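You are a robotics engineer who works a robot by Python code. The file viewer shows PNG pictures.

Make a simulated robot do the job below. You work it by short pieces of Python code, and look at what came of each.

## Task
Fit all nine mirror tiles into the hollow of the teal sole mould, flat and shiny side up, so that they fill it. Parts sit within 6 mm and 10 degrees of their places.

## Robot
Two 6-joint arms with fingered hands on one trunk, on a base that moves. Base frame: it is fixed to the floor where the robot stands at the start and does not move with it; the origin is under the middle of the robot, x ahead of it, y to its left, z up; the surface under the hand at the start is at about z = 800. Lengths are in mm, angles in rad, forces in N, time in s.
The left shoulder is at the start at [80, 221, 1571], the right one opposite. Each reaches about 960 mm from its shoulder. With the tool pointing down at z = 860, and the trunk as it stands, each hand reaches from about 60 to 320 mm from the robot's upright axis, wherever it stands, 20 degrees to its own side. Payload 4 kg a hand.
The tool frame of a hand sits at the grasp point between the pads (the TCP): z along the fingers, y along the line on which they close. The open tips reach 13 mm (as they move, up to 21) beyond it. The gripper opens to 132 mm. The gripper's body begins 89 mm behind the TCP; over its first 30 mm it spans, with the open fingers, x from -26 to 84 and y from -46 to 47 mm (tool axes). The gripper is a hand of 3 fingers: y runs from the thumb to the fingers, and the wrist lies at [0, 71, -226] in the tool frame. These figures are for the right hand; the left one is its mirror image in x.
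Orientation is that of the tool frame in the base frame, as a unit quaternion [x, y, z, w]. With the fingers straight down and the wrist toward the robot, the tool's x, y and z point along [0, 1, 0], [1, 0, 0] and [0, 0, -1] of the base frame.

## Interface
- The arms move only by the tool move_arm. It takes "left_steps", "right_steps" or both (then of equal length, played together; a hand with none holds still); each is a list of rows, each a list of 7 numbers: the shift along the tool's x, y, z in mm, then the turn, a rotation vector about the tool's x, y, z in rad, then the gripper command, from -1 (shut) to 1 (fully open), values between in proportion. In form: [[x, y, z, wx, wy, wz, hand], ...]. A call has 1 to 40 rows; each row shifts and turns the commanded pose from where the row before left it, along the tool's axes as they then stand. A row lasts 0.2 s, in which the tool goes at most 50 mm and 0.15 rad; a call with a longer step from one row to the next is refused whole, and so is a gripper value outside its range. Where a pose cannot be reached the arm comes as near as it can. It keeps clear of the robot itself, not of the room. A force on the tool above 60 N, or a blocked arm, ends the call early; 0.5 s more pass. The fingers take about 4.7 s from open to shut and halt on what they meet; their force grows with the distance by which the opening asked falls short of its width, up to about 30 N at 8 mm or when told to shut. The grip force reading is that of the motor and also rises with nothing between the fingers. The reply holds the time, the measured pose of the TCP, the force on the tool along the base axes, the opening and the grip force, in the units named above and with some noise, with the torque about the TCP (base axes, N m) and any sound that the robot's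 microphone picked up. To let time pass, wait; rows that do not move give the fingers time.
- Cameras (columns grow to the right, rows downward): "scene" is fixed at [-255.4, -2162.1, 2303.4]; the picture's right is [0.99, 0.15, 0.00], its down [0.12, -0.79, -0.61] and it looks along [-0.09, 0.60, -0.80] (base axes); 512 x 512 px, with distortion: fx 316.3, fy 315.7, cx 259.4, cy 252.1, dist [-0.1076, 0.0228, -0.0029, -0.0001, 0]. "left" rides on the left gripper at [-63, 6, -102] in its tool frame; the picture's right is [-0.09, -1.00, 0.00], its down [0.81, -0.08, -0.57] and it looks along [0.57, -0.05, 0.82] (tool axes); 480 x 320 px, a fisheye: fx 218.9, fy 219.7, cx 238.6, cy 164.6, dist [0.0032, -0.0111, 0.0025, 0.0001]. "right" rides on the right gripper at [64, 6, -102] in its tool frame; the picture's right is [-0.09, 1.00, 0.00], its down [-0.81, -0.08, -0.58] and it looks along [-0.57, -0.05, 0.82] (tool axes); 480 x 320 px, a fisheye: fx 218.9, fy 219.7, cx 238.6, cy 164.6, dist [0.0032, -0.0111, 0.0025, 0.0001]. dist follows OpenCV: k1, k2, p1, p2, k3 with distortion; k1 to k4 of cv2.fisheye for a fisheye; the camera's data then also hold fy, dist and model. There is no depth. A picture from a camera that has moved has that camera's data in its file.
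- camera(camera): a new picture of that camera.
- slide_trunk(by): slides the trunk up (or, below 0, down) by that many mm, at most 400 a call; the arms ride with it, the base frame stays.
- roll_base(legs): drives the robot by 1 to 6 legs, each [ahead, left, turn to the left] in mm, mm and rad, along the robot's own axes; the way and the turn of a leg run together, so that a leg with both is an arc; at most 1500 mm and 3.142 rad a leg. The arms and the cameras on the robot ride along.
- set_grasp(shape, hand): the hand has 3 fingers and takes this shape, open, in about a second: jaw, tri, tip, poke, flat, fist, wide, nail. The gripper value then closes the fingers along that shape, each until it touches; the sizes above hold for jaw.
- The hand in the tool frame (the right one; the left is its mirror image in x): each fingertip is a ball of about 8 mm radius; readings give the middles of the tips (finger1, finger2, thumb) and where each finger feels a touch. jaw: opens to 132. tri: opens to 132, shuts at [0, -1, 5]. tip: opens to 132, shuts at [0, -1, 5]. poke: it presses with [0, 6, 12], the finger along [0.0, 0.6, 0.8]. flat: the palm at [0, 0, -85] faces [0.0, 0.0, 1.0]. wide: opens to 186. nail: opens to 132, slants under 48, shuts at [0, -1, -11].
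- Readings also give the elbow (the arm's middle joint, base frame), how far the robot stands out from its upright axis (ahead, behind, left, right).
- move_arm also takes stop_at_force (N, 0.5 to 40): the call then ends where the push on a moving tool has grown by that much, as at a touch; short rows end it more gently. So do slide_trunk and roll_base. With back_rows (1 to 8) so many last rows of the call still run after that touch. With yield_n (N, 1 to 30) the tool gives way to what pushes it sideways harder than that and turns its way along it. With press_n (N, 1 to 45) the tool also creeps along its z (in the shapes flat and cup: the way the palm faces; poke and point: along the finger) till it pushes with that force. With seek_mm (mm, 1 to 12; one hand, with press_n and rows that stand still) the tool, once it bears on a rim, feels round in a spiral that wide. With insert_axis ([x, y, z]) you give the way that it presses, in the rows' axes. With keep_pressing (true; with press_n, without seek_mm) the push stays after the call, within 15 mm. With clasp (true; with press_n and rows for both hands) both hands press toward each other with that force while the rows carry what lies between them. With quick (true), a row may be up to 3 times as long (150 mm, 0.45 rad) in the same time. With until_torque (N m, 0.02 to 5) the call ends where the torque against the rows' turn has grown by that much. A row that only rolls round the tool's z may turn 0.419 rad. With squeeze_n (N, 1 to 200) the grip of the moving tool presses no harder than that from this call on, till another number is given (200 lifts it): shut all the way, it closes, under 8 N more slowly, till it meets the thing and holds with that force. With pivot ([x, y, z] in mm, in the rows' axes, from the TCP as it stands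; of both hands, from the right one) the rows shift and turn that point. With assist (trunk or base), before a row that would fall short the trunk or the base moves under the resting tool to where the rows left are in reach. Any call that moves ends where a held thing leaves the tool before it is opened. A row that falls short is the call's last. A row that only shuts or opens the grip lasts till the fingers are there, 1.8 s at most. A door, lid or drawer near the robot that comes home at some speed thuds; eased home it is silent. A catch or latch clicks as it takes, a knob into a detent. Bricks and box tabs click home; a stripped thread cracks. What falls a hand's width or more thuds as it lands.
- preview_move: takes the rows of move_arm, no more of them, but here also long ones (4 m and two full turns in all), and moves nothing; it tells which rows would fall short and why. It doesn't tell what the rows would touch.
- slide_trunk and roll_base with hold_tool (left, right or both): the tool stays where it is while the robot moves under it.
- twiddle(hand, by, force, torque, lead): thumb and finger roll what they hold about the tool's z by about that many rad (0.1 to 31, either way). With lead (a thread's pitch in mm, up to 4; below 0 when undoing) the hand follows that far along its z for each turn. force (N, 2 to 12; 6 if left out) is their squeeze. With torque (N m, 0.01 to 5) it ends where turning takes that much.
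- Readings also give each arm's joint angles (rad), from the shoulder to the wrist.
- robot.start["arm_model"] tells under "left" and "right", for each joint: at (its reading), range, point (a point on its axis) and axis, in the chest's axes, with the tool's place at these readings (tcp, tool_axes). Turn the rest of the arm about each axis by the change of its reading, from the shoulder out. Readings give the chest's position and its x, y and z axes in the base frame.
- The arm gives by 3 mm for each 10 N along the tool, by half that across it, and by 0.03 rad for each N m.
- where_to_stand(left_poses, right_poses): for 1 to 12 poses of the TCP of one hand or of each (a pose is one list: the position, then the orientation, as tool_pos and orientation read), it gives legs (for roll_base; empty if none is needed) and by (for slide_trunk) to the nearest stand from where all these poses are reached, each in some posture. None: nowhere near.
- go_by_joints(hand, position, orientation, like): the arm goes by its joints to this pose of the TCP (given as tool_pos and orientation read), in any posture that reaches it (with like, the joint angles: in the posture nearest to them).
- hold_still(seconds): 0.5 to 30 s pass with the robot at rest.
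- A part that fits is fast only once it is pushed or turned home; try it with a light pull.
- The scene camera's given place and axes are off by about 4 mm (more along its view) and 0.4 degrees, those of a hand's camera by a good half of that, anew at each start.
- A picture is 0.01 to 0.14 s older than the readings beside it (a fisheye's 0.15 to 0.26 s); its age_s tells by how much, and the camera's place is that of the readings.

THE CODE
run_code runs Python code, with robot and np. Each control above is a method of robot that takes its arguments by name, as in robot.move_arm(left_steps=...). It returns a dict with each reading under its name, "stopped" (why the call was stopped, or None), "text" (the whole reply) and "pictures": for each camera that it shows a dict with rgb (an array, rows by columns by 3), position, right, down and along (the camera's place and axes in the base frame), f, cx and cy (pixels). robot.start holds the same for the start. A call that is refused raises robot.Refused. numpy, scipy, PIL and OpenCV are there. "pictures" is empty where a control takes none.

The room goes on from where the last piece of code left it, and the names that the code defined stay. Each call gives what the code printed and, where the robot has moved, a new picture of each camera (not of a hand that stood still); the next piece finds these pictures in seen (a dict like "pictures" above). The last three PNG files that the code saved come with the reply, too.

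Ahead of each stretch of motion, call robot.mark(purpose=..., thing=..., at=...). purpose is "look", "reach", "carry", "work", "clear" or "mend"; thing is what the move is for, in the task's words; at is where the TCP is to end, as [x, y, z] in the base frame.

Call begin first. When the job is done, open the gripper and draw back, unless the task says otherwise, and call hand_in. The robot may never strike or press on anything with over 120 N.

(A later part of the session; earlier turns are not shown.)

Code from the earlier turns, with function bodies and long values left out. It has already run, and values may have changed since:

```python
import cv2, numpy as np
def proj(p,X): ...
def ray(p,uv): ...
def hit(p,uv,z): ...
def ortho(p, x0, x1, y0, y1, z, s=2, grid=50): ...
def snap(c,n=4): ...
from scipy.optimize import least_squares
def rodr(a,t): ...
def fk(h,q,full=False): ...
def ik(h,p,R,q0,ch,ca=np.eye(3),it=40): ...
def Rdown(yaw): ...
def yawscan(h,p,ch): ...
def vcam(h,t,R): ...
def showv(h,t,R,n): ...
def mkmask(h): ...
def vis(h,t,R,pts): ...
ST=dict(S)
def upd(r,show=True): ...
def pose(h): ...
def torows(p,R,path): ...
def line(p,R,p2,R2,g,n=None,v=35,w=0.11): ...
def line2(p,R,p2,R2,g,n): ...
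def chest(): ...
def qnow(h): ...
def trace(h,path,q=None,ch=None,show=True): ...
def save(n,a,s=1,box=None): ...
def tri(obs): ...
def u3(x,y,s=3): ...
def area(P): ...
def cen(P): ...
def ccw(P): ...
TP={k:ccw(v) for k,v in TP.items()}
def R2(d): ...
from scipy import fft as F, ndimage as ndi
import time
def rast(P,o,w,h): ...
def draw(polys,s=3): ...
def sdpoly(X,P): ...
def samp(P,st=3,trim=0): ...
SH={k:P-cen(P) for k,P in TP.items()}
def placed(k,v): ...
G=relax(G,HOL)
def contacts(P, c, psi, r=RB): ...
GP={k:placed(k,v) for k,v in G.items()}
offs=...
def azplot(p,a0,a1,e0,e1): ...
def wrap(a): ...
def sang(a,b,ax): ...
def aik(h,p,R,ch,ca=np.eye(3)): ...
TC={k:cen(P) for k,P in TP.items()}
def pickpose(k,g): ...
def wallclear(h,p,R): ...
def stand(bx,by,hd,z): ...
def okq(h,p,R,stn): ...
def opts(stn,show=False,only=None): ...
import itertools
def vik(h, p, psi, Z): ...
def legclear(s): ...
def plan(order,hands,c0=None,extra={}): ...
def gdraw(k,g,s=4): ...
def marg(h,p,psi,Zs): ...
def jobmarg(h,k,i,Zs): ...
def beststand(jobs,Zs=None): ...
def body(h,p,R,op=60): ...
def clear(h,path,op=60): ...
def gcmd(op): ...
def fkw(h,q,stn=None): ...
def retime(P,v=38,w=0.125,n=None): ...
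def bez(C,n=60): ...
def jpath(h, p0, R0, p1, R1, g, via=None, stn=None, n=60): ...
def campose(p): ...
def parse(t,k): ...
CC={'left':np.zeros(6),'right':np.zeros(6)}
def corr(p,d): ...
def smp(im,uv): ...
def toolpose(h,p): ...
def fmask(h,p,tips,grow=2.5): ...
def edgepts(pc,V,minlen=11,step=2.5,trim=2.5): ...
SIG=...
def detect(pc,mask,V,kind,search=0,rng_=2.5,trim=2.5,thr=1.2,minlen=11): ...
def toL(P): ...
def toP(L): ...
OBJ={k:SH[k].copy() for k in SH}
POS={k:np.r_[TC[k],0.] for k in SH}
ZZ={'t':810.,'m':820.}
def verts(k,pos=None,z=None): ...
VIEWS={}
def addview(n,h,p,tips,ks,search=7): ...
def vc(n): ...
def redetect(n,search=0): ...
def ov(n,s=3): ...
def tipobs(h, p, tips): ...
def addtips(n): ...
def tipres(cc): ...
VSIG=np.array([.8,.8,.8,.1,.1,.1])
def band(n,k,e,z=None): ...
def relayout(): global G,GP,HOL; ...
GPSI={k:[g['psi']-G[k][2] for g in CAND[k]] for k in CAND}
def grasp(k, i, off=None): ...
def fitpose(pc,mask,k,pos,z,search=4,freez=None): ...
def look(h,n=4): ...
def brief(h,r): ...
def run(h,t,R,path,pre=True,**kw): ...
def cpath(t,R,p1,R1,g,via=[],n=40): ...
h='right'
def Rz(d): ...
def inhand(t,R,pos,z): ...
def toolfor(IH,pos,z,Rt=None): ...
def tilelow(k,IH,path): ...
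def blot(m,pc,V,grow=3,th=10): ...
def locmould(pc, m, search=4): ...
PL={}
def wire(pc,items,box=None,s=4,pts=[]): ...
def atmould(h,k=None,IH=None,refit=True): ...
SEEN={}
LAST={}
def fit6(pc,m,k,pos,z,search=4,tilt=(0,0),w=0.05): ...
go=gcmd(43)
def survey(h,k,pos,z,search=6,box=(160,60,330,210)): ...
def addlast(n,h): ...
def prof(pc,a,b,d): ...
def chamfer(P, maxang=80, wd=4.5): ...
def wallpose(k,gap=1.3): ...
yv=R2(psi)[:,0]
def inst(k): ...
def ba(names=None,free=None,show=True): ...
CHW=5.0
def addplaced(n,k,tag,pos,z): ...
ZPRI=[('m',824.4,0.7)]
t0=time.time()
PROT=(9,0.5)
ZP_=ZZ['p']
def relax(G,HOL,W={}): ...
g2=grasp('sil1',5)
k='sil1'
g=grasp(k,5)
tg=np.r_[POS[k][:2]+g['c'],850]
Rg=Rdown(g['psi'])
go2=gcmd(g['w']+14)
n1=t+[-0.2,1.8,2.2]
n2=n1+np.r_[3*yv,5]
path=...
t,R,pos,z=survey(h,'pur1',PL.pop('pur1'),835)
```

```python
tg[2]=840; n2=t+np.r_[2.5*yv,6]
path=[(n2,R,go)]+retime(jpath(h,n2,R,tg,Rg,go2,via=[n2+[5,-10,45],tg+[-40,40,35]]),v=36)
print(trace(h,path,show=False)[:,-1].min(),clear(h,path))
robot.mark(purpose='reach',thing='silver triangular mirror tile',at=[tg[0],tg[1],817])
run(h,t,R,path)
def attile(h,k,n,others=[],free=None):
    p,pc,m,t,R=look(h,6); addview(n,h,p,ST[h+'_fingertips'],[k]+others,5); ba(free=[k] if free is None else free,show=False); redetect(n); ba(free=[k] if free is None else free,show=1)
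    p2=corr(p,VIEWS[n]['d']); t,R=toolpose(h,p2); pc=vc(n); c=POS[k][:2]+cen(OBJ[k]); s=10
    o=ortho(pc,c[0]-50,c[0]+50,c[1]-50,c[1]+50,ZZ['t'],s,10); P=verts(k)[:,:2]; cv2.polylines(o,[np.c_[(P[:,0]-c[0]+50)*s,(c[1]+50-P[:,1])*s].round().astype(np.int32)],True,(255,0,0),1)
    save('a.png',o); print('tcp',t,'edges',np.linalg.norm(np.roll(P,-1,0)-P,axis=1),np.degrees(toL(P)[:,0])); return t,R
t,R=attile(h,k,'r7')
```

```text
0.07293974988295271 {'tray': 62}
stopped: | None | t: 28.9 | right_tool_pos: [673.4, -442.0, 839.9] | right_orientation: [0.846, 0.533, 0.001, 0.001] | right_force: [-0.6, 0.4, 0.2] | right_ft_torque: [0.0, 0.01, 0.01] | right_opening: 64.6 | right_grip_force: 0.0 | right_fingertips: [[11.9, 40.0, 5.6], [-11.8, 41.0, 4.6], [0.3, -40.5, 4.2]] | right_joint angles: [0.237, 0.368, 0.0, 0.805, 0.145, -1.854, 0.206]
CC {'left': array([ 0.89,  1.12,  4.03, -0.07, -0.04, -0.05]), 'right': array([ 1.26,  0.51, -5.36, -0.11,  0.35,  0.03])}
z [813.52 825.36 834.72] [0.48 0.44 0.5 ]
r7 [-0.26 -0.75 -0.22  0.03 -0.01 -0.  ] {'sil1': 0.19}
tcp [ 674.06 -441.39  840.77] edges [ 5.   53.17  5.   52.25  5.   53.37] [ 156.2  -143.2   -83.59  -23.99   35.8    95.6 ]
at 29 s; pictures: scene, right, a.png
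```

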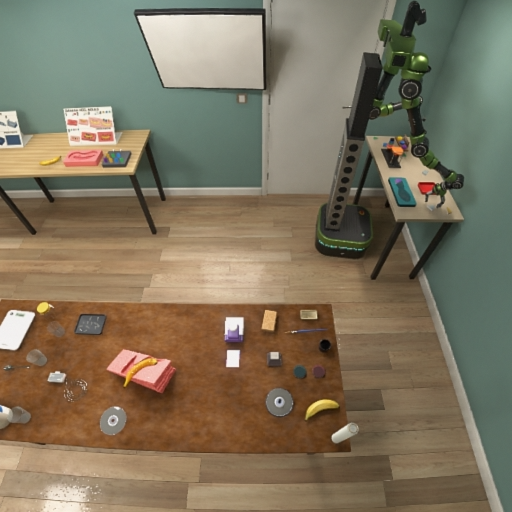

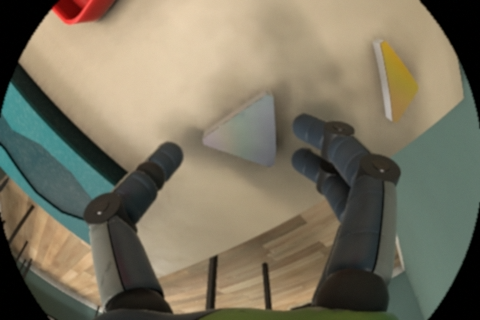

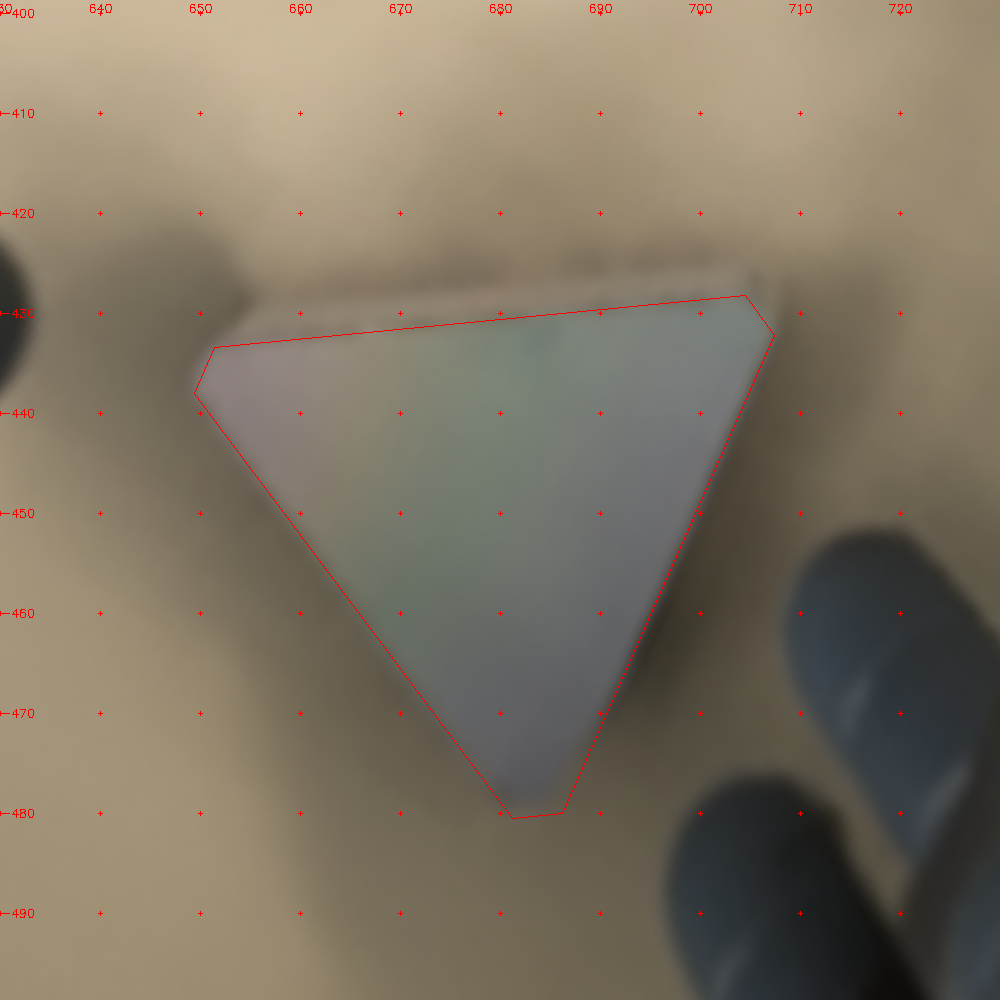

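```python
p=snap(h,16); VIEWS['r7']['p']['rgb']=p['rgb']; pc=vc('r7'); V=verts(k); strips=[]
for e in (1,3,5):
    a,b=V[e],V[(e+1)%6]; L=np.linalg.norm(b-a); u=(b-a)/L; n=np.array([u[1],-u[0],0]); s=np.arange(-4,58,0.1); d=np.arange(-5,5,0.05)
    im=smp(pc['rgb'],proj(pc,a+s[None,:,None]*u+d[:,None,None]*n)); strips.append(im)
    sm=ndi.gaussian_filter1d(im,8,axis=1); ch=(sm[...,2]-0.5*(sm[...,0]+sm[...,1]))/sm.mean(-1)
    gm=np.linalg.norm(ndi.gaussian_filter1d(sm,6,axis=0,order=1),axis=-1); gc=-ndi.gaussian_filter1d(ch,6,axis=0,order=1)
    print(e,'colour',d[gm.argmax(0)][50:570:30]); print(e,'chroma',d[gc.argmax(0)][50:570:30])
im=np.vstack(strips); gr=im.mean(-1,keepdims=True); save('a.png',(gr-45)*2+(im-gr)*5,2)
c=POS[k][:2]+cen(OBJ[k]); o=ortho(pc,c[0]-45,c[0]+45,c[1]-45,c[1]+35,ZZ['t'],10,0).astype(float); gr=o.mean(-1,keepdims=True); save('b.png',(gr-45)*2+(o-gr)*5)
```

```text
1 colour [-0.35 -0.2  -0.1  -0.1  -0.1  -0.2  -0.15 -0.2  -0.2  -0.2   0.05 -0.    0.1  -0.05 -0.1  -0.15 -0.15  0.1 ]
1 chroma [ 0.1   0.25  0.15  0.3   0.25  0.2   0.1   0.1  -0.05  0.05  0.25  0.3   0.3   0.25  0.25  0.05 -0.2  -0.9 ]
3 colour [-1.8  -1.25 -1.   -0.4  -0.25 -0.1  -0.05 -0.    0.05  0.1   0.05 -0.05 -0.15 -0.15 -0.3  -0.25 -0.2  -0.2 ]
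3 chroma [-1.7  -1.3  -0.95 -0.15  0.25  0.6   0.55  0.65  0.55  0.5   0.5   0.55  0.45  0.35  0.3   0.2   0.05  0.05]
5 colour [ 0.6   0.65  0.8   3.1  -0.65  3.15  0.3   0.6   3.2   3.2   3.2   3.1   3.2  -0.5  -0.4  -0.3   3.1   0.05]
5 chroma [-0.1  -0.15 -0.1   0.05 -0.1  -0.1   0.05 -0.1  -0.2  -0.15 -0.3  -0.35  3.45 -0.2  -0.15  0.1   0.05  0.35]
at 29 s; pictures: a.png, b.png
```

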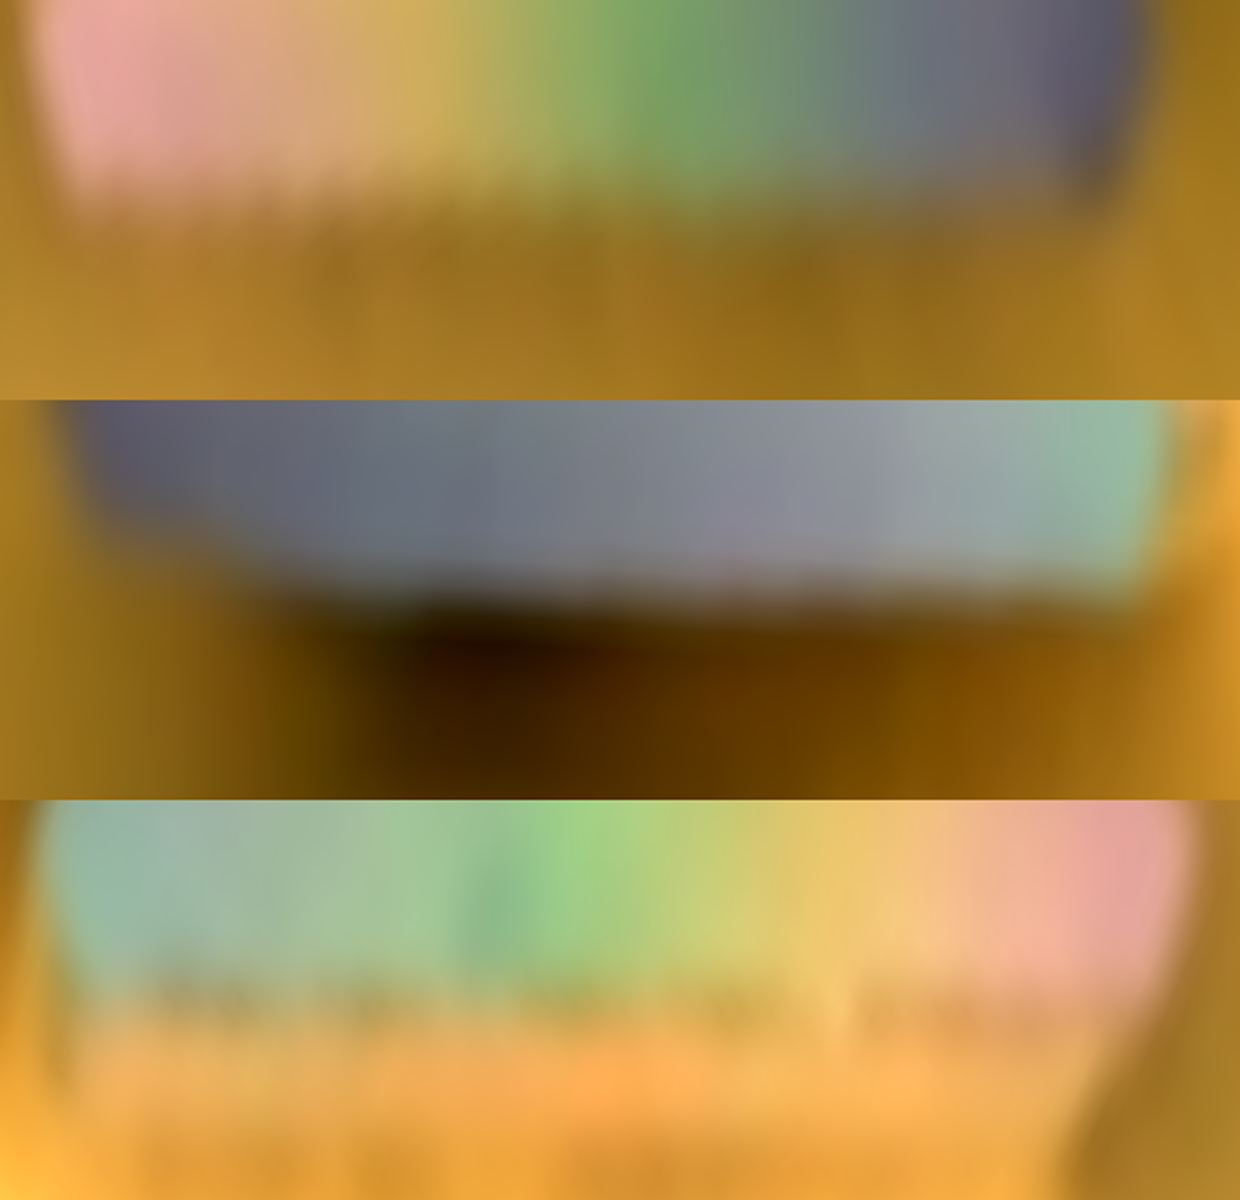

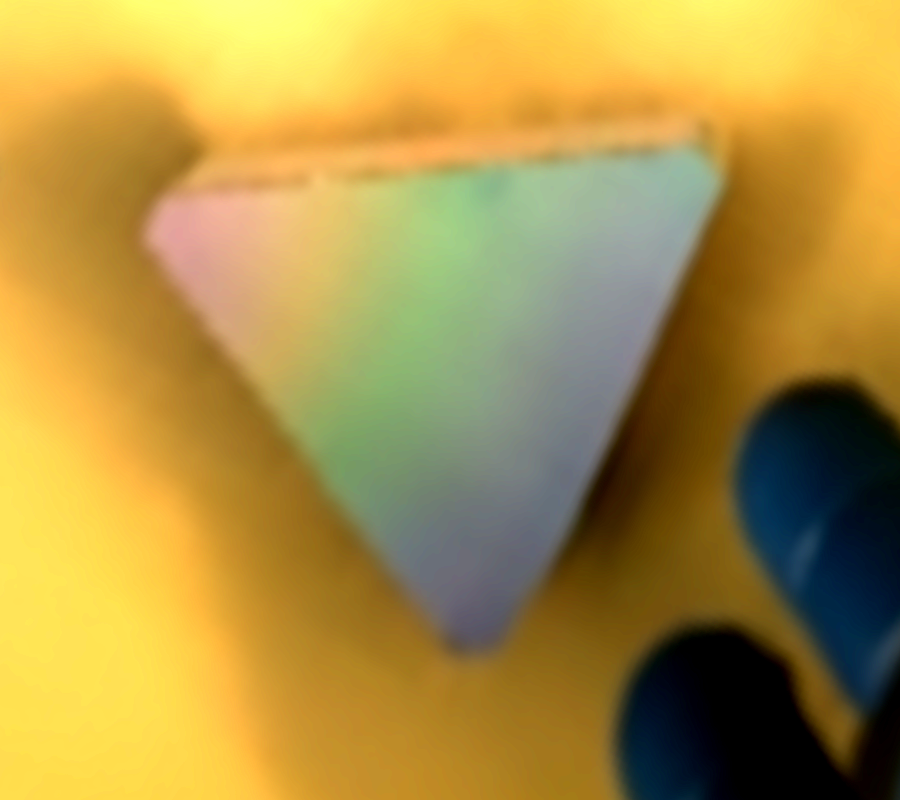

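```python
P=OBJ[k].copy(); a,b=P[3],P[4]; u=(b-a)/np.linalg.norm(b-a); n=np.array([u[1],-u[0]])
u1=(P[2]-P[1])/np.linalg.norm(P[2]-P[1])
OBJ[k]=np.array([P[0],P[1],P[2]-1.3*u1,a+0.6*u-1.8*n,a+11.2*u+0.1*n,b-0.1*n,P[5]])
VIEWS['r0']['ks'].remove('sil1'); VIEWS['r0']['obs'].pop('sil1'); VIEWS['r7']['ks']=['sil1','yel']; redetect('r7',4); ba(free=['yel'],show=1)
G[k][2]=31.5; relayout(); GPSI[k]=[96,0,0,0,0,-143]; g=grasp(k,5,0.); print(g,G[k]); save('b.png',draw(GP,5))
def center_thumb(k,i):
    P=OBJ[k]; g=grasp(k,i); y=R2(g['psi'])[:,0]; x=R2(g['psi']+90)[:,0]; d=P@y; v=P[d<d.min()+1.6].mean(0); return grasp(k,i,float((v-cen(P))@x))
g=center_thumb(k,5); print(g)
tg=np.r_[POS[k][:2]+g['c'],817.5]; Rg=Rdown(g['psi']); go=gcmd(g['w']+13)
path=retime(cpath(t,R,tg+[0,0,16],Rg,go),w=0.135)+[(tg+[0,0,dz],Rg,go) for dz in (9,3,0)]
print(trace(h,path,show=False)[:,-1].min(),clear(h,path))
robot.mark(purpose='reach',thing='silver triangular mirror tile',at=tg.tolist())
run(h,t,R,path)
def rel(h,k,g,fig=True):
    p,pc,m,t,R=look(h,5); pos,z,e,o=fitpose(pc,m,k,POS[k],ZZ['t'],4,0.01); c=np.r_[pos[:2]+R2(pos[2])@g['c'],z]; d=R.T@(c-t)
    dy=(g['psi']+pos[2]-np.degrees(np.arctan2(R[1,1],R[0,1]))+180)%360-180
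    print('tcp',t,'tile',pos-POS[k],round(z,1),'res %.2f'%e,'| grasp point in tool',d,'yaw err %.1f'%dy,'tilt',np.degrees(R[2,:2]))
    if fig: pb=dict(pc); pb['rgb']=255*(pc['rgb']/255)**(0.75 if h=='right' else 1); save('a.png',wire(pb,[],(150,60,330,210),6,[o]))
    LAST.update(p=p,pc=pc,m=m); return t,R,pos,z,c
t,R,pos,z,c=rel(h,k,g)
```

```text
CC {'left': array([ 0.88,  1.13,  3.99, -0.07, -0.04, -0.05]), 'right': array([ 1.26,  0.49, -5.35, -0.12,  0.35,  0.02])}
z [813.58 825.35 834.7 ] [0.47 0.44 0.5 ]
r7 [-0.26 -0.72 -0.19  0.03 -0.01 -0.  ] {'sil1': 0.16, 'yel': 0.07}
gap [0.99 1.35] rms 0.2551427704490125
{'psi': np.float64(-143.1997981119757), 'c': array([10.91,  4.56]), 'w': np.float64(49.6), 'ang': array([-0.  , -0.  ,  1.58])} [ 478.52 -258.35   30.86]
{'psi': np.float64(-143.1997981119757), 'c': array([11.49,  3.79]), 'w': np.float64(49.6), 'ang': array([0.  , 0.  , 1.58])}
0.1778096406956915 {'tray': 77}
stopped: | None | t: 33.4 | right_tool_pos: [687.9, -448.0, 818.9] | right_orientation: [0.895, -0.445, -0.001, -0.001] | right_force: [1.7, 0.0, 0.5] | right_ft_torque: [-0.04, 0.0, 0.03] | right_opening: 62.0 | right_grip_force: 0.2 | right_fingertips: [[11.8, 38.8, 5.5], [-12.0, 38.2, 5.0], [0.2, -40.3, 4.0]] | right_joint angles: [0.349, 0.079, 0.0, 1.136, 0.738, -0.932, 1.78]
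tcp [ 684.   -446.26  819.63] tile [-2.03 -0.47 -0.28] 813.7 res 0.12 | grasp point in tool [-0.52 -0.29  5.95] yaw err -0.5 tilt [-0.2  -0.06]
at 33 s; pictures: scene, right, b.png, a.png
```

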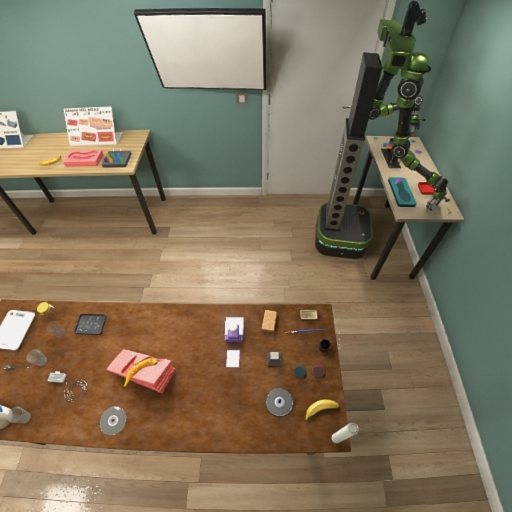

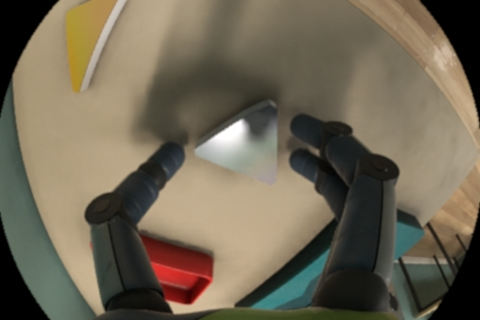

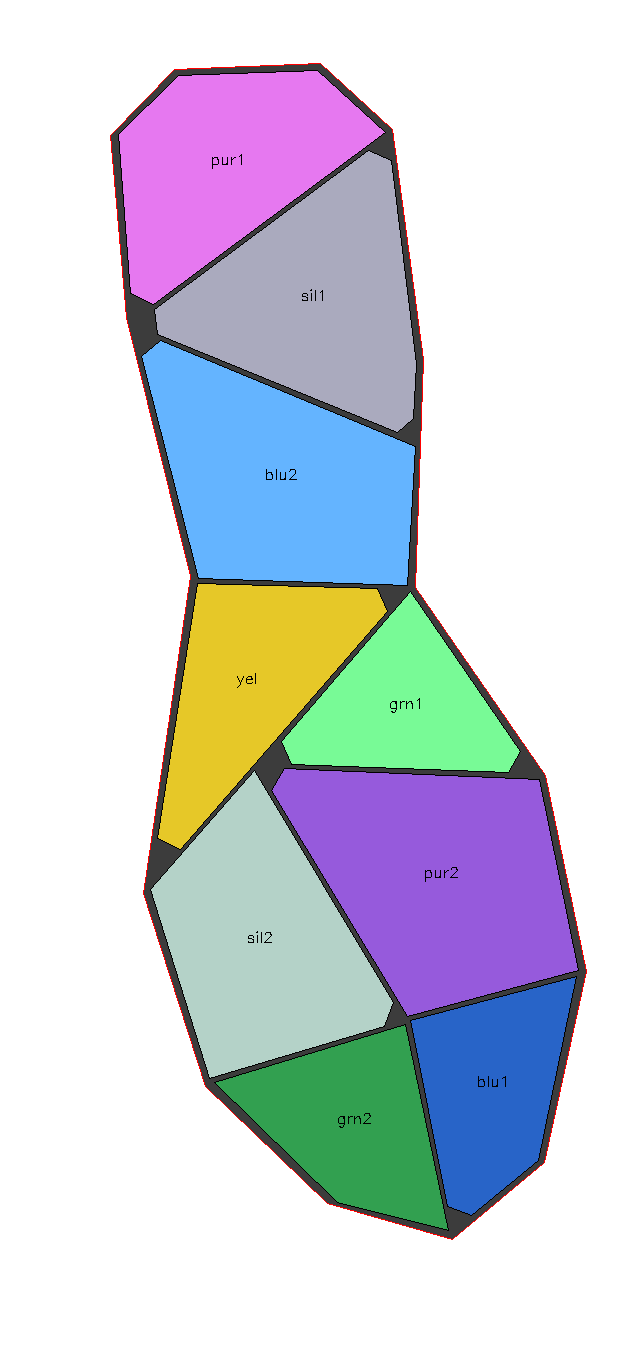

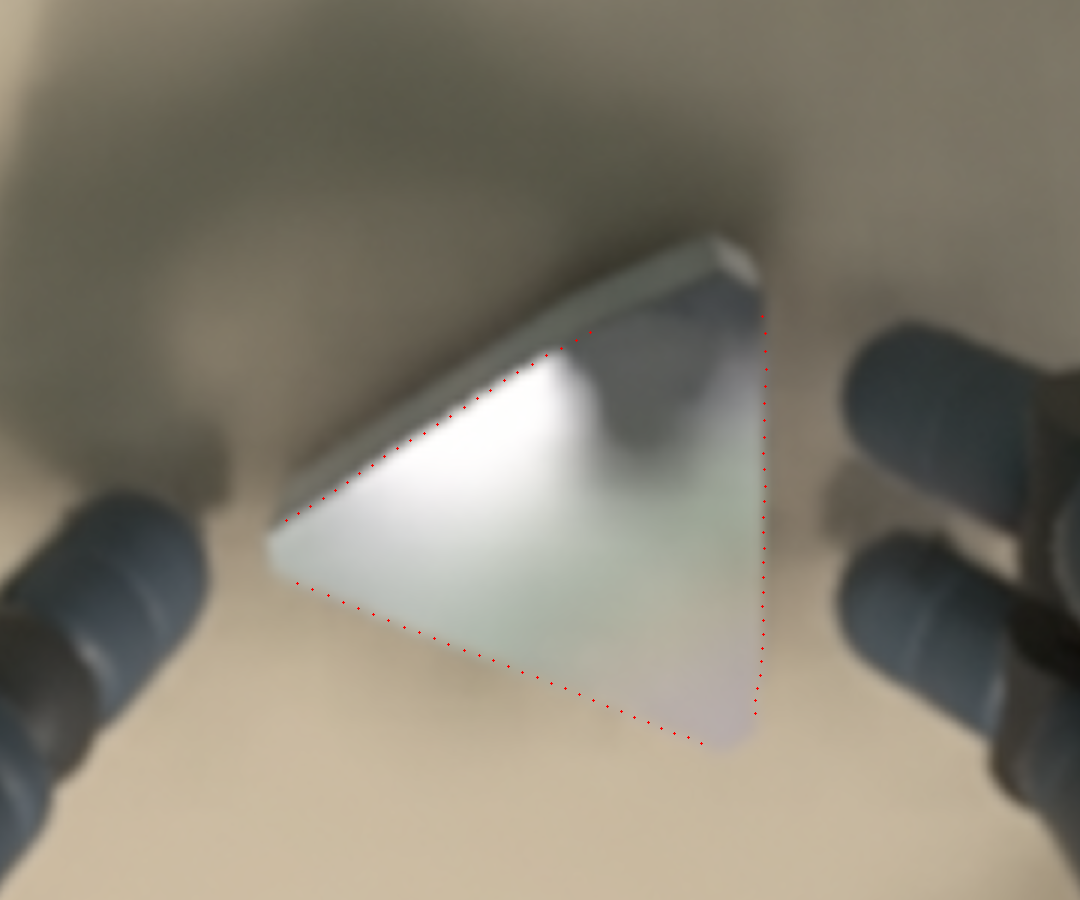

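```python
robot.mark(purpose='reach',thing='silver triangular mirror tile',at=(t-[0,0,3.5]).tolist())
run(h,t,R,[(t-[0,0,2.5],R,go),(t-[0,0,4],R,go)],pre=False)
t,R,pos,z,c=rel(h,k,g)
```

```text
stopped: | None | t: 34.1 | right_tool_pos: [687.5, -445.8, 814.5] | right_orientation: [0.895, -0.445, -0.002, -0.001] | right_force: [-0.6, -0.4, 0.2] | right_ft_torque: [0.01, -0.02, 0.02] | right_opening: 62.0 | right_grip_force: 0.0 | right_fingertips: [[11.8, 38.8, 5.5], [-12.0, 38.2, 5.0], [0.2, -40.3, 4.0]] | right_joint angles: [0.347, 0.086, 0.0, 1.112, 0.745, -0.918, 1.77]
tcp [ 685.96 -445.92  813.71] tile [-0.8  -0.34 -0.33] 812.1 res 0.13 | grasp point in tool [-0.81  0.43  1.56] yaw err -0.7 tilt [-0.18 -0.1 ]
at 34 s; pictures: scene, right, a.png
```

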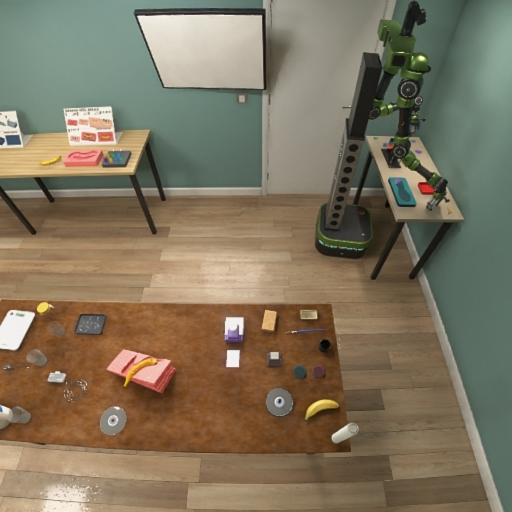

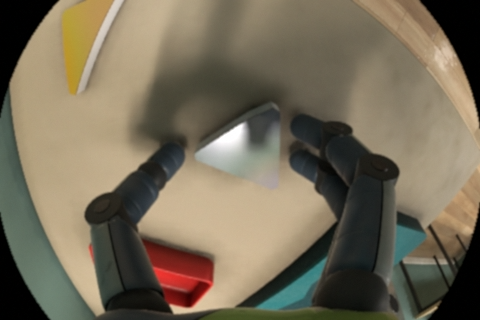

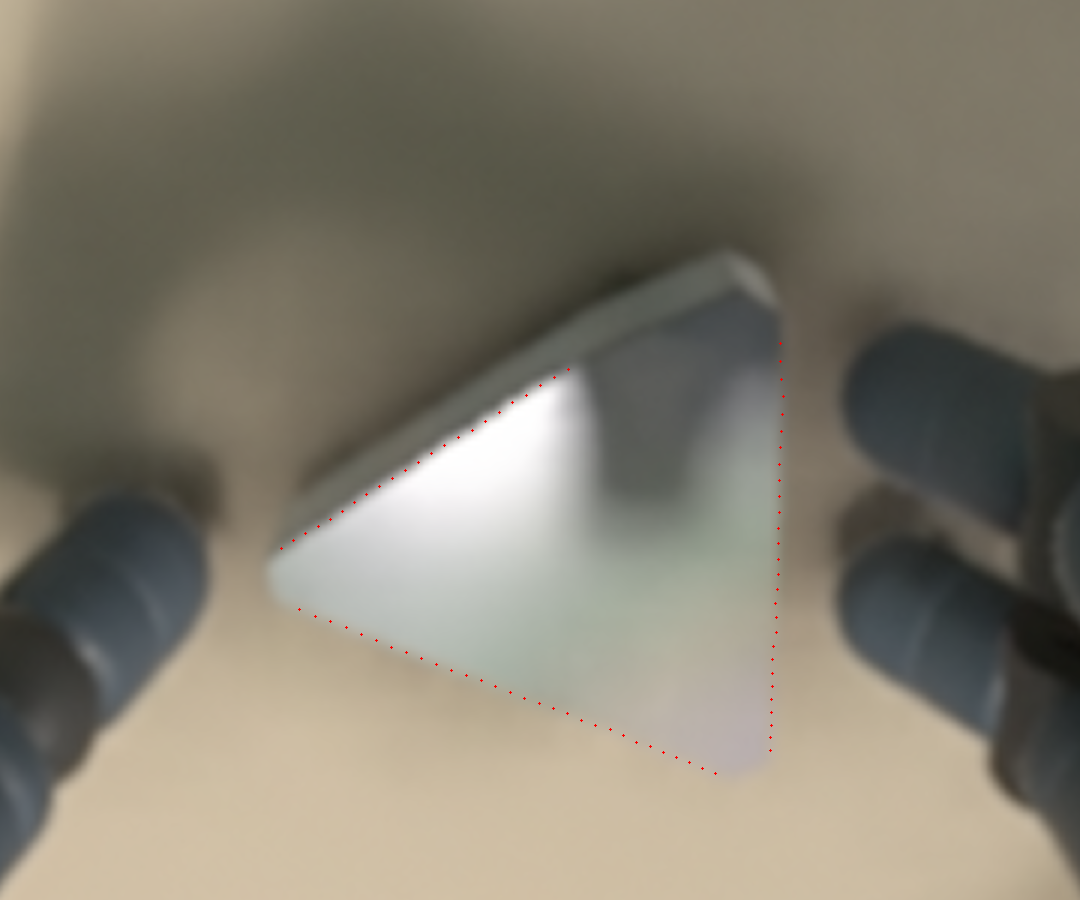

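```python
run(h,t,R,[(t,R,-1)],pre=False,squeeze_n=5)
t,R,pos,z,c=rel(h,k,g); print(fit6(LAST['pc'],LAST['m'],k,pos,z,2)[0])
```

```text
stopped: | None | t: 35.8 | right_tool_pos: [687.5, -445.7, 814.4] | right_orientation: [0.895, -0.445, -0.001, -0.001] | right_force: [-0.2, 0.1, 0.7] | right_mean force: [0.19, -0.18, 0.14] | right_ft_torque: [-0.01, 0.0, -0.03] | right_opening: 46.7 | right_grip_force: 5.4 | right_fingertips: [[11.7, 31.7, 5.3], [-11.8, 30.6, 5.3], [0.3, -31.9, 4.0]] | right_touch: [[12.7, 25.5, 4.6], [-11.5, 24.7, 6.1], [0.4, -24.5, 5.1]] | right_joint angles: [0.347, 0.086, 0.0, 1.112, 0.745, -0.918, 1.77]
tcp [ 685.92 -445.83  813.59] tile [-0.76 -0.75  0.52] 813.1 res 0.13 | grasp point in tool [-0.52  0.61  0.46] yaw err 0.2 tilt [-0.16 -0.12]
[ 673.79 -450.04  813.59    0.03    0.21   -0.97]
at 36 s; pictures: scene, right, a.png
```

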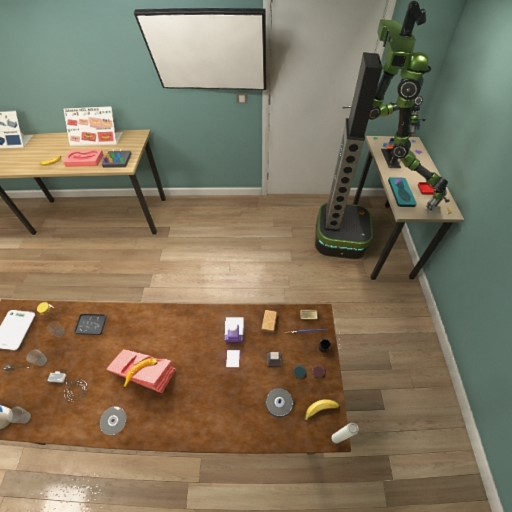

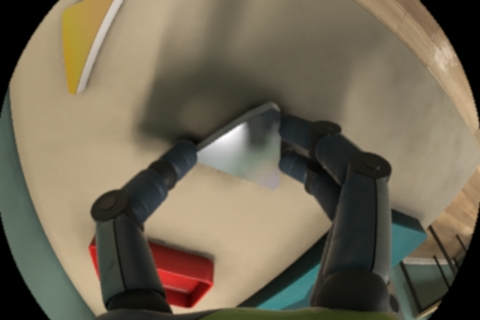

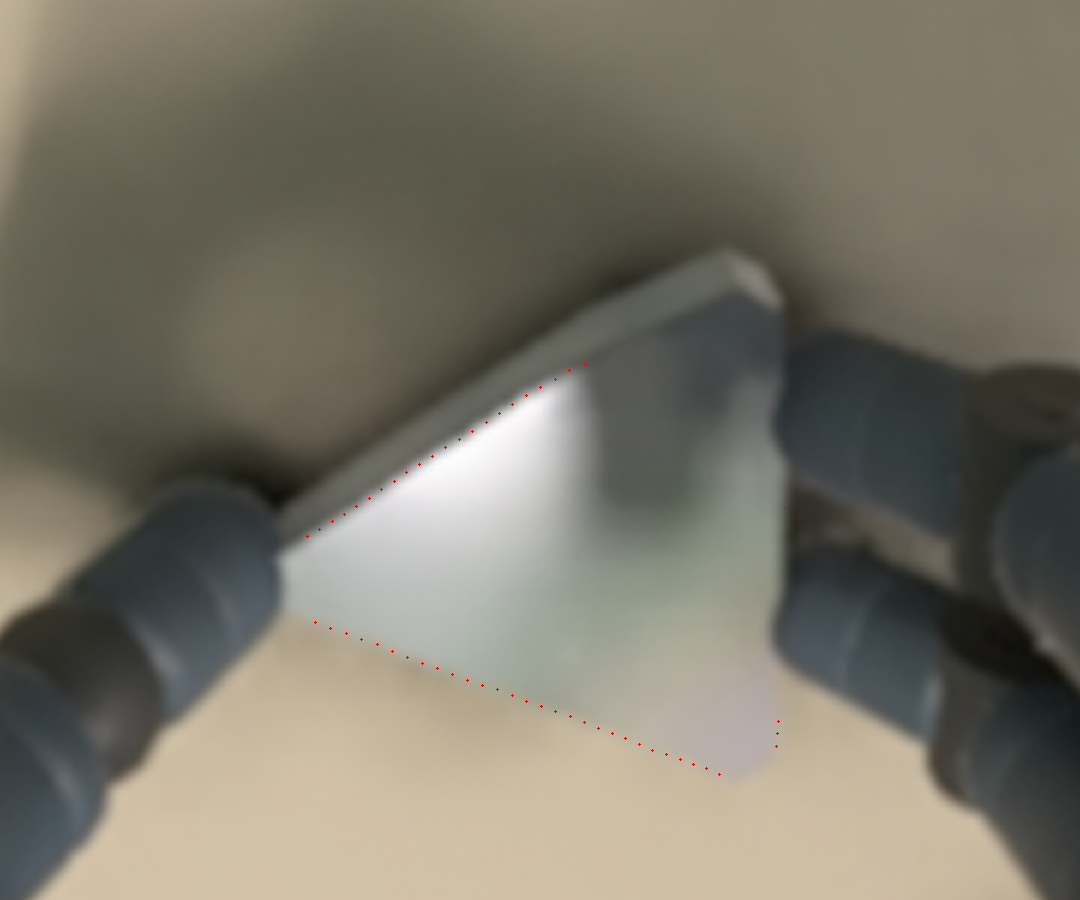

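```python
TH=12.
def tilelow(k,IH,path):
    P=np.c_[OBJ[k],np.full(len(OBJ[k]),-TH)]@IH[1].T+IH[0]; return np.array([np.r_[a,(P@b.T+a)[:,2].min(),np.degrees(np.arccos(min(1,-b[2,2])))] for a,b,_ in path]).round().T
def lowclear(h,path,k=None,IH=None,op=40):
    # least height of fingertips (and held tile) over the mould and the laid tiles
    o=op/2+8; X=np.array([(12,o,14),(-12,o,14),(0,-o,14.)])
    if k: P=samp(OBJ[k],8); X=np.vstack([X,np.c_[P,np.full(len(P),-TH)]@IH[1].T+IH[0]])
    out=[]
    for a,b,_ in path:
        Y=X@b.T+a; hgt=np.where(sdpoly(Y[:,:2],verts('out')[:,:2])<10,ZZ['m'],801.); rr=np.r_[8,8,8,np.full(len(X)-3,1.)]
        for j in PL: hgt=np.where(sdpoly(Y[:,:2],placed(j,PL[j]))<rr,ZP_,hgt)
        out.append(round((Y[:,2]-hgt).min()))
    return out
zt=t[2]-1.4; pos,z,e,o=fitpose(LAST['pc'],LAST['m'],k,pos,zt); IH=inhand(t,R,pos,zt)
t=t+np.r_[0.8,0.4,1.4]
t1,R1=toolfor(IH,G[k]+[-3,-7.5,0],ZZ['m']+TH+6)
path=retime(cpath(t,R,t1,R1,-1,via=[t+[0,0,65],t1+[25,-30,25]]),v=26)
print(trace(h,path,show=False)[:,-1].min(),clear(h,path,50),lowclear(h,path,k,IH,48))
robot.mark(purpose='carry',thing='silver triangular mirror tile',at=(t1-[0,0,6]).tolist())
r=run(h,t,R,path)
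def atmould(h,k=None,IH=None,box=(120,40,380,230)):
    p,pc,m,t,R=look(h,5); m2=m.copy(); m3=m.copy()
    def held(t,R): X=t+R@IH[0]; A=R@IH[1]; return np.r_[X[:2],np.degrees(np.arctan2(A[1,0],A[0,0]))],X[2]
    if k: blot(m2,pc,verts(k,*held(t,R)),th=TH); m3=m2.copy()
    for j in PL: blot(m2,pc,verts(j,PL[j],ZP_))
    d,ob=locmould(pc,m2); p2=corr(p,d); pc=corr(p2,CC[h]); t,R=toolpose(h,p2); items=[(verts('hol'),(255,255,0))]; pts=list(ob.values()); cur=None; print('tcp',t,'tilt',np.degrees(R[2,:2]))
    if k:
        pos,z=held(t,R); pos2,_,e,o=fitpose(pc,m,k,pos,z,3); fz=fitpose(pc,m,k,pos,z,3,0.01); pts.append(o)
        print('slip',pos2-pos,'res %.2f free-z %.1f'%(e,fz[1]-z),'| tile - goal',offs(k,pos2),'bottom over rim %.1f'%(z-TH-ZZ['m'])); IH=(R.T@(np.r_[pos2[:2],z]-t),R.T@Rz(pos2[2]-pos[2])@R@IH[1]); cur=(pos2,z)
    for j in PL:
        try:
            pj,_,e,o=fitpose(pc,m3,j,PL[j],ZP_,2); print(' ',j,'off goal',offs(j,pj),'moved',pj-PL[j],'res %.2f n %d'%(e,len(o['E'])),np.unique(o['E'])); pts.append(o); SEEN[j]=pj
        except Exception as ex: print(' ',j,'not seen')
    pb=dict(pc); pb['rgb']=255*(pc['rgb']/255)**(0.7 if h=='right' else 0.9)
    LAST.update(p=p,pc=pc,m=m,m2=m2,ob=ob,cur=cur); save('a.png',wire(pb,items,box,5,pts)); return t,R,IH
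def offs(k,pos): return np.r_[cen(placed(k,pos))-cen(placed(k,G[k])),(pos[2]-G[k][2]+180)%360-180]
if not r['stopped']: t,R,IH=atmould(h,k,IH); print(t1)
```

```text
0.7186640806078168 {'tray': 42} [12, 28, 37, 43, 46, 25, 25, 24, 23, 20, 17, 10, -4]
stopped: | None | t: 39.2 | right_tool_pos: [487.0, -259.5, 844.2] | right_orientation: [0.979, -0.201, 0.001, 0.0] | right_force: [0.4, 0.2, -0.9] | right_ft_torque: [0.02, 0.0, 0.01] | right_opening: 46.6 | right_grip_force: 4.9 | right_fingertips: [[11.7, 31.7, 5.3], [-11.8, 30.6, 5.3], [0.3, -31.9, 4.0]] | right_touch: [[12.5, 24.8, 5.1], [-10.7, 24.6, 5.0], [-0.4, -25.9, 4.5]] | right_joint angles: [-0.211, -0.44, 0.0, 1.682, 0.71, -0.927, 1.843]
mould fix [-1.04  0.48 -0.01  0.03 -0.16 -0.08] res 0.18 302
tcp [ 486.31 -258.28  843.75] tilt [-0.06 -0.09]
Traceback (most recent call last):
  File "code45", line 38, in <module>
    if not r['stopped']: t,R,IH=atmould(h,k,IH); print(t1)
                                ~~~~~~~^^^^^^^^
  File "code45", line 29, in atmould
    pos,z=held(t,R); pos2,_,e,o=fitpose(pc,m,k,pos,z,3); fz=fitpose(pc,m,k,pos,z,3,0.01); pts.append(o)
                                                            ~~~~~~~^^^^^^^^^^^^^^^^^^^^^
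  File "code29", line 18, in fitpose
    o=detect(pc,mask,verts(k,pos,z),k,search if it==0 else 0); L=toL(OBJ[k])[o['E']]
                                                                             ~^^^^^
TypeError: 'NoneType' object is not subscriptable
at 39 s; pictures: scene, right
```

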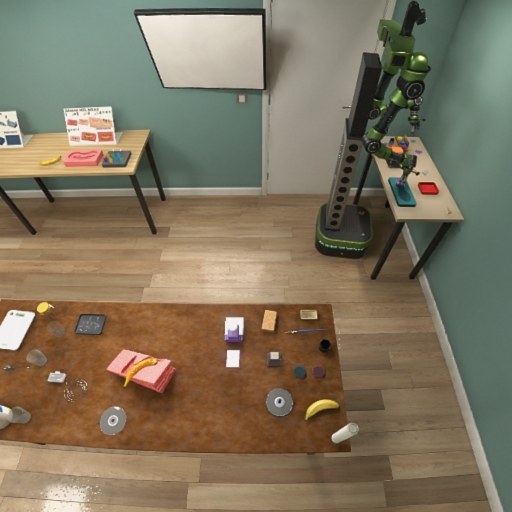

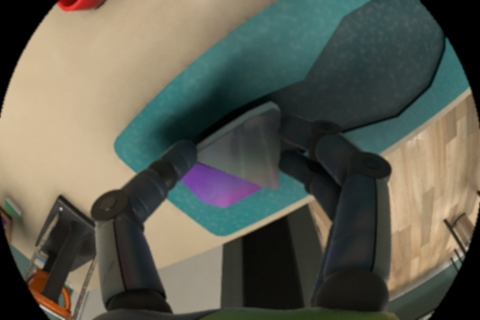

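```python
GEN=set()
def detect(pc,mask,V,kind,search=0,rng_=2.5,trim=2.5,thr=1.2,minlen=11):
    r=edgepts(pc,V,trim=trim,minlen=minlen)
    if r is None: return None
    E,uv,N,sc=r; w=np.array(SIG[kind[:3]]); im=pc['rgb']; gen=kind in GEN
    def inside(uv): return mask[np.clip(uv[:,1].round().astype(int),0,319),np.clip(uv[:,0].round().astype(int),0,479)]>0
    ok=inside(uv)
    if gen:
        L=toL(V[:,:2]); sl=(pc['position'][0]*np.cos(L[:,0])+pc['position'][1]*np.sin(L[:,0])-L[:,1])/(pc['position'][2]-V[0,2]); ok&=~((sl>0.0)&(sl<0.25))[E]; rng_=1.75
    E,uv,N,sc=E[ok],uv[ok],N[ok],sc[ok]
    if len(E)<6: return None
    if search:
        D=np.array(list(itertools.product(np.arange(-search,search+.1,0.5),repeat=2))); X=uv[None]+D[:,None]
        g=smp(im,X-N)-smp(im,X+N); g=np.linalg.norm(g,axis=-1) if gen else g@w; uv=uv+D[np.argmax((np.sign(g)*np.sqrt(abs(g))).sum(1))]
    s=np.arange(-rng_-2,rng_+2.01,0.125); T=np.c_[-N[:,1],N[:,0]]
    pr=np.mean([smp(im,uv[:,None]+s[None,:,None]*N[:,None]+a*T[:,None]) for a in (-1.2,-0.4,0.4,1.2)],0)
    g=-ndi.gaussian_filter1d(pr,6,axis=1,order=1)*8; g=np.linalg.norm(g,axis=-1) if gen else g@w; g=g[:,16:-16]; j=g.argmax(1); pk=g.max(1)
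    q=uv+s[16:-16][j][:,None]*N; ok=(j>0)&(j<g.shape[1]-1)&(pk>thr)&inside(q)
    if ok.sum()<5: return None
    return dict(E=E[ok],uv=q[ok],sc=sc[ok],pk=pk[ok])
def fitpose(pc,mask,k,pos,z,search=4,freez=None):
    pos=np.array(pos,float); p0=pos.copy()
    for it in range(2):
        o=detect(pc,mask,verts(k,pos,z),k,search if it==0 else 0); L=toL(OBJ[k])[o['E']]
        def f(x):
            X=(hit(pc,o['uv'],x[3])[:,:2]-x[:2])@R2(x[2]); return np.r_[(X[:,0]*np.cos(L[:,0])+X[:,1]*np.sin(L[:,0])-L[:,1])*o['sc'],(x[3]-z)*(100 if freez is None else freez),(x[:3]-p0)*0.1]
        s=least_squares(f,np.r_[pos,z],loss='soft_l1',f_scale=0.3); pos=s.x[:3]
    return pos,s.x[3],float(np.median(abs(s.fun))*1.48),o
GEN.add('sil1'); IH0=IH
t,R,IH=atmould(h,k,IH)
def bright(pc,gm=0.6): pb=dict(pc); pb['rgb']=255*(np.clip(pc['rgb'],0,255)/255)**gm; return pb
def heldV(k,IH,t,R,dz=0): return (np.c_[OBJ[k],np.full(len(OBJ[k]),dz)]@IH[1].T+IH[0])@R.T+t
save('b.png',wire(bright(LAST['pc']),[(heldV(k,IH0,t,R),(255,0,0)),(heldV(k,IH0,t,R,-12),(0,255,0))],(170,80,310,215),9))
```

```text
mould fix [-1.05  0.49 -0.    0.03 -0.15 -0.08] res 0.17 302
tcp [ 486.3  -258.28  843.75] tilt [-0.05 -0.09]
slip [ 0.48  0.35 -0.4 ] res 0.22 free-z 1.7 | tile - goal [-0.85 -8.6  -0.85] bottom over rim 5.0
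  pur1 off goal [-0.15 -2.55  2.18] moved [ 0.37 -1.09  1.07] res 0.14 n 32 [0 1 2]
at 39 s; pictures: a.png, b.png
```

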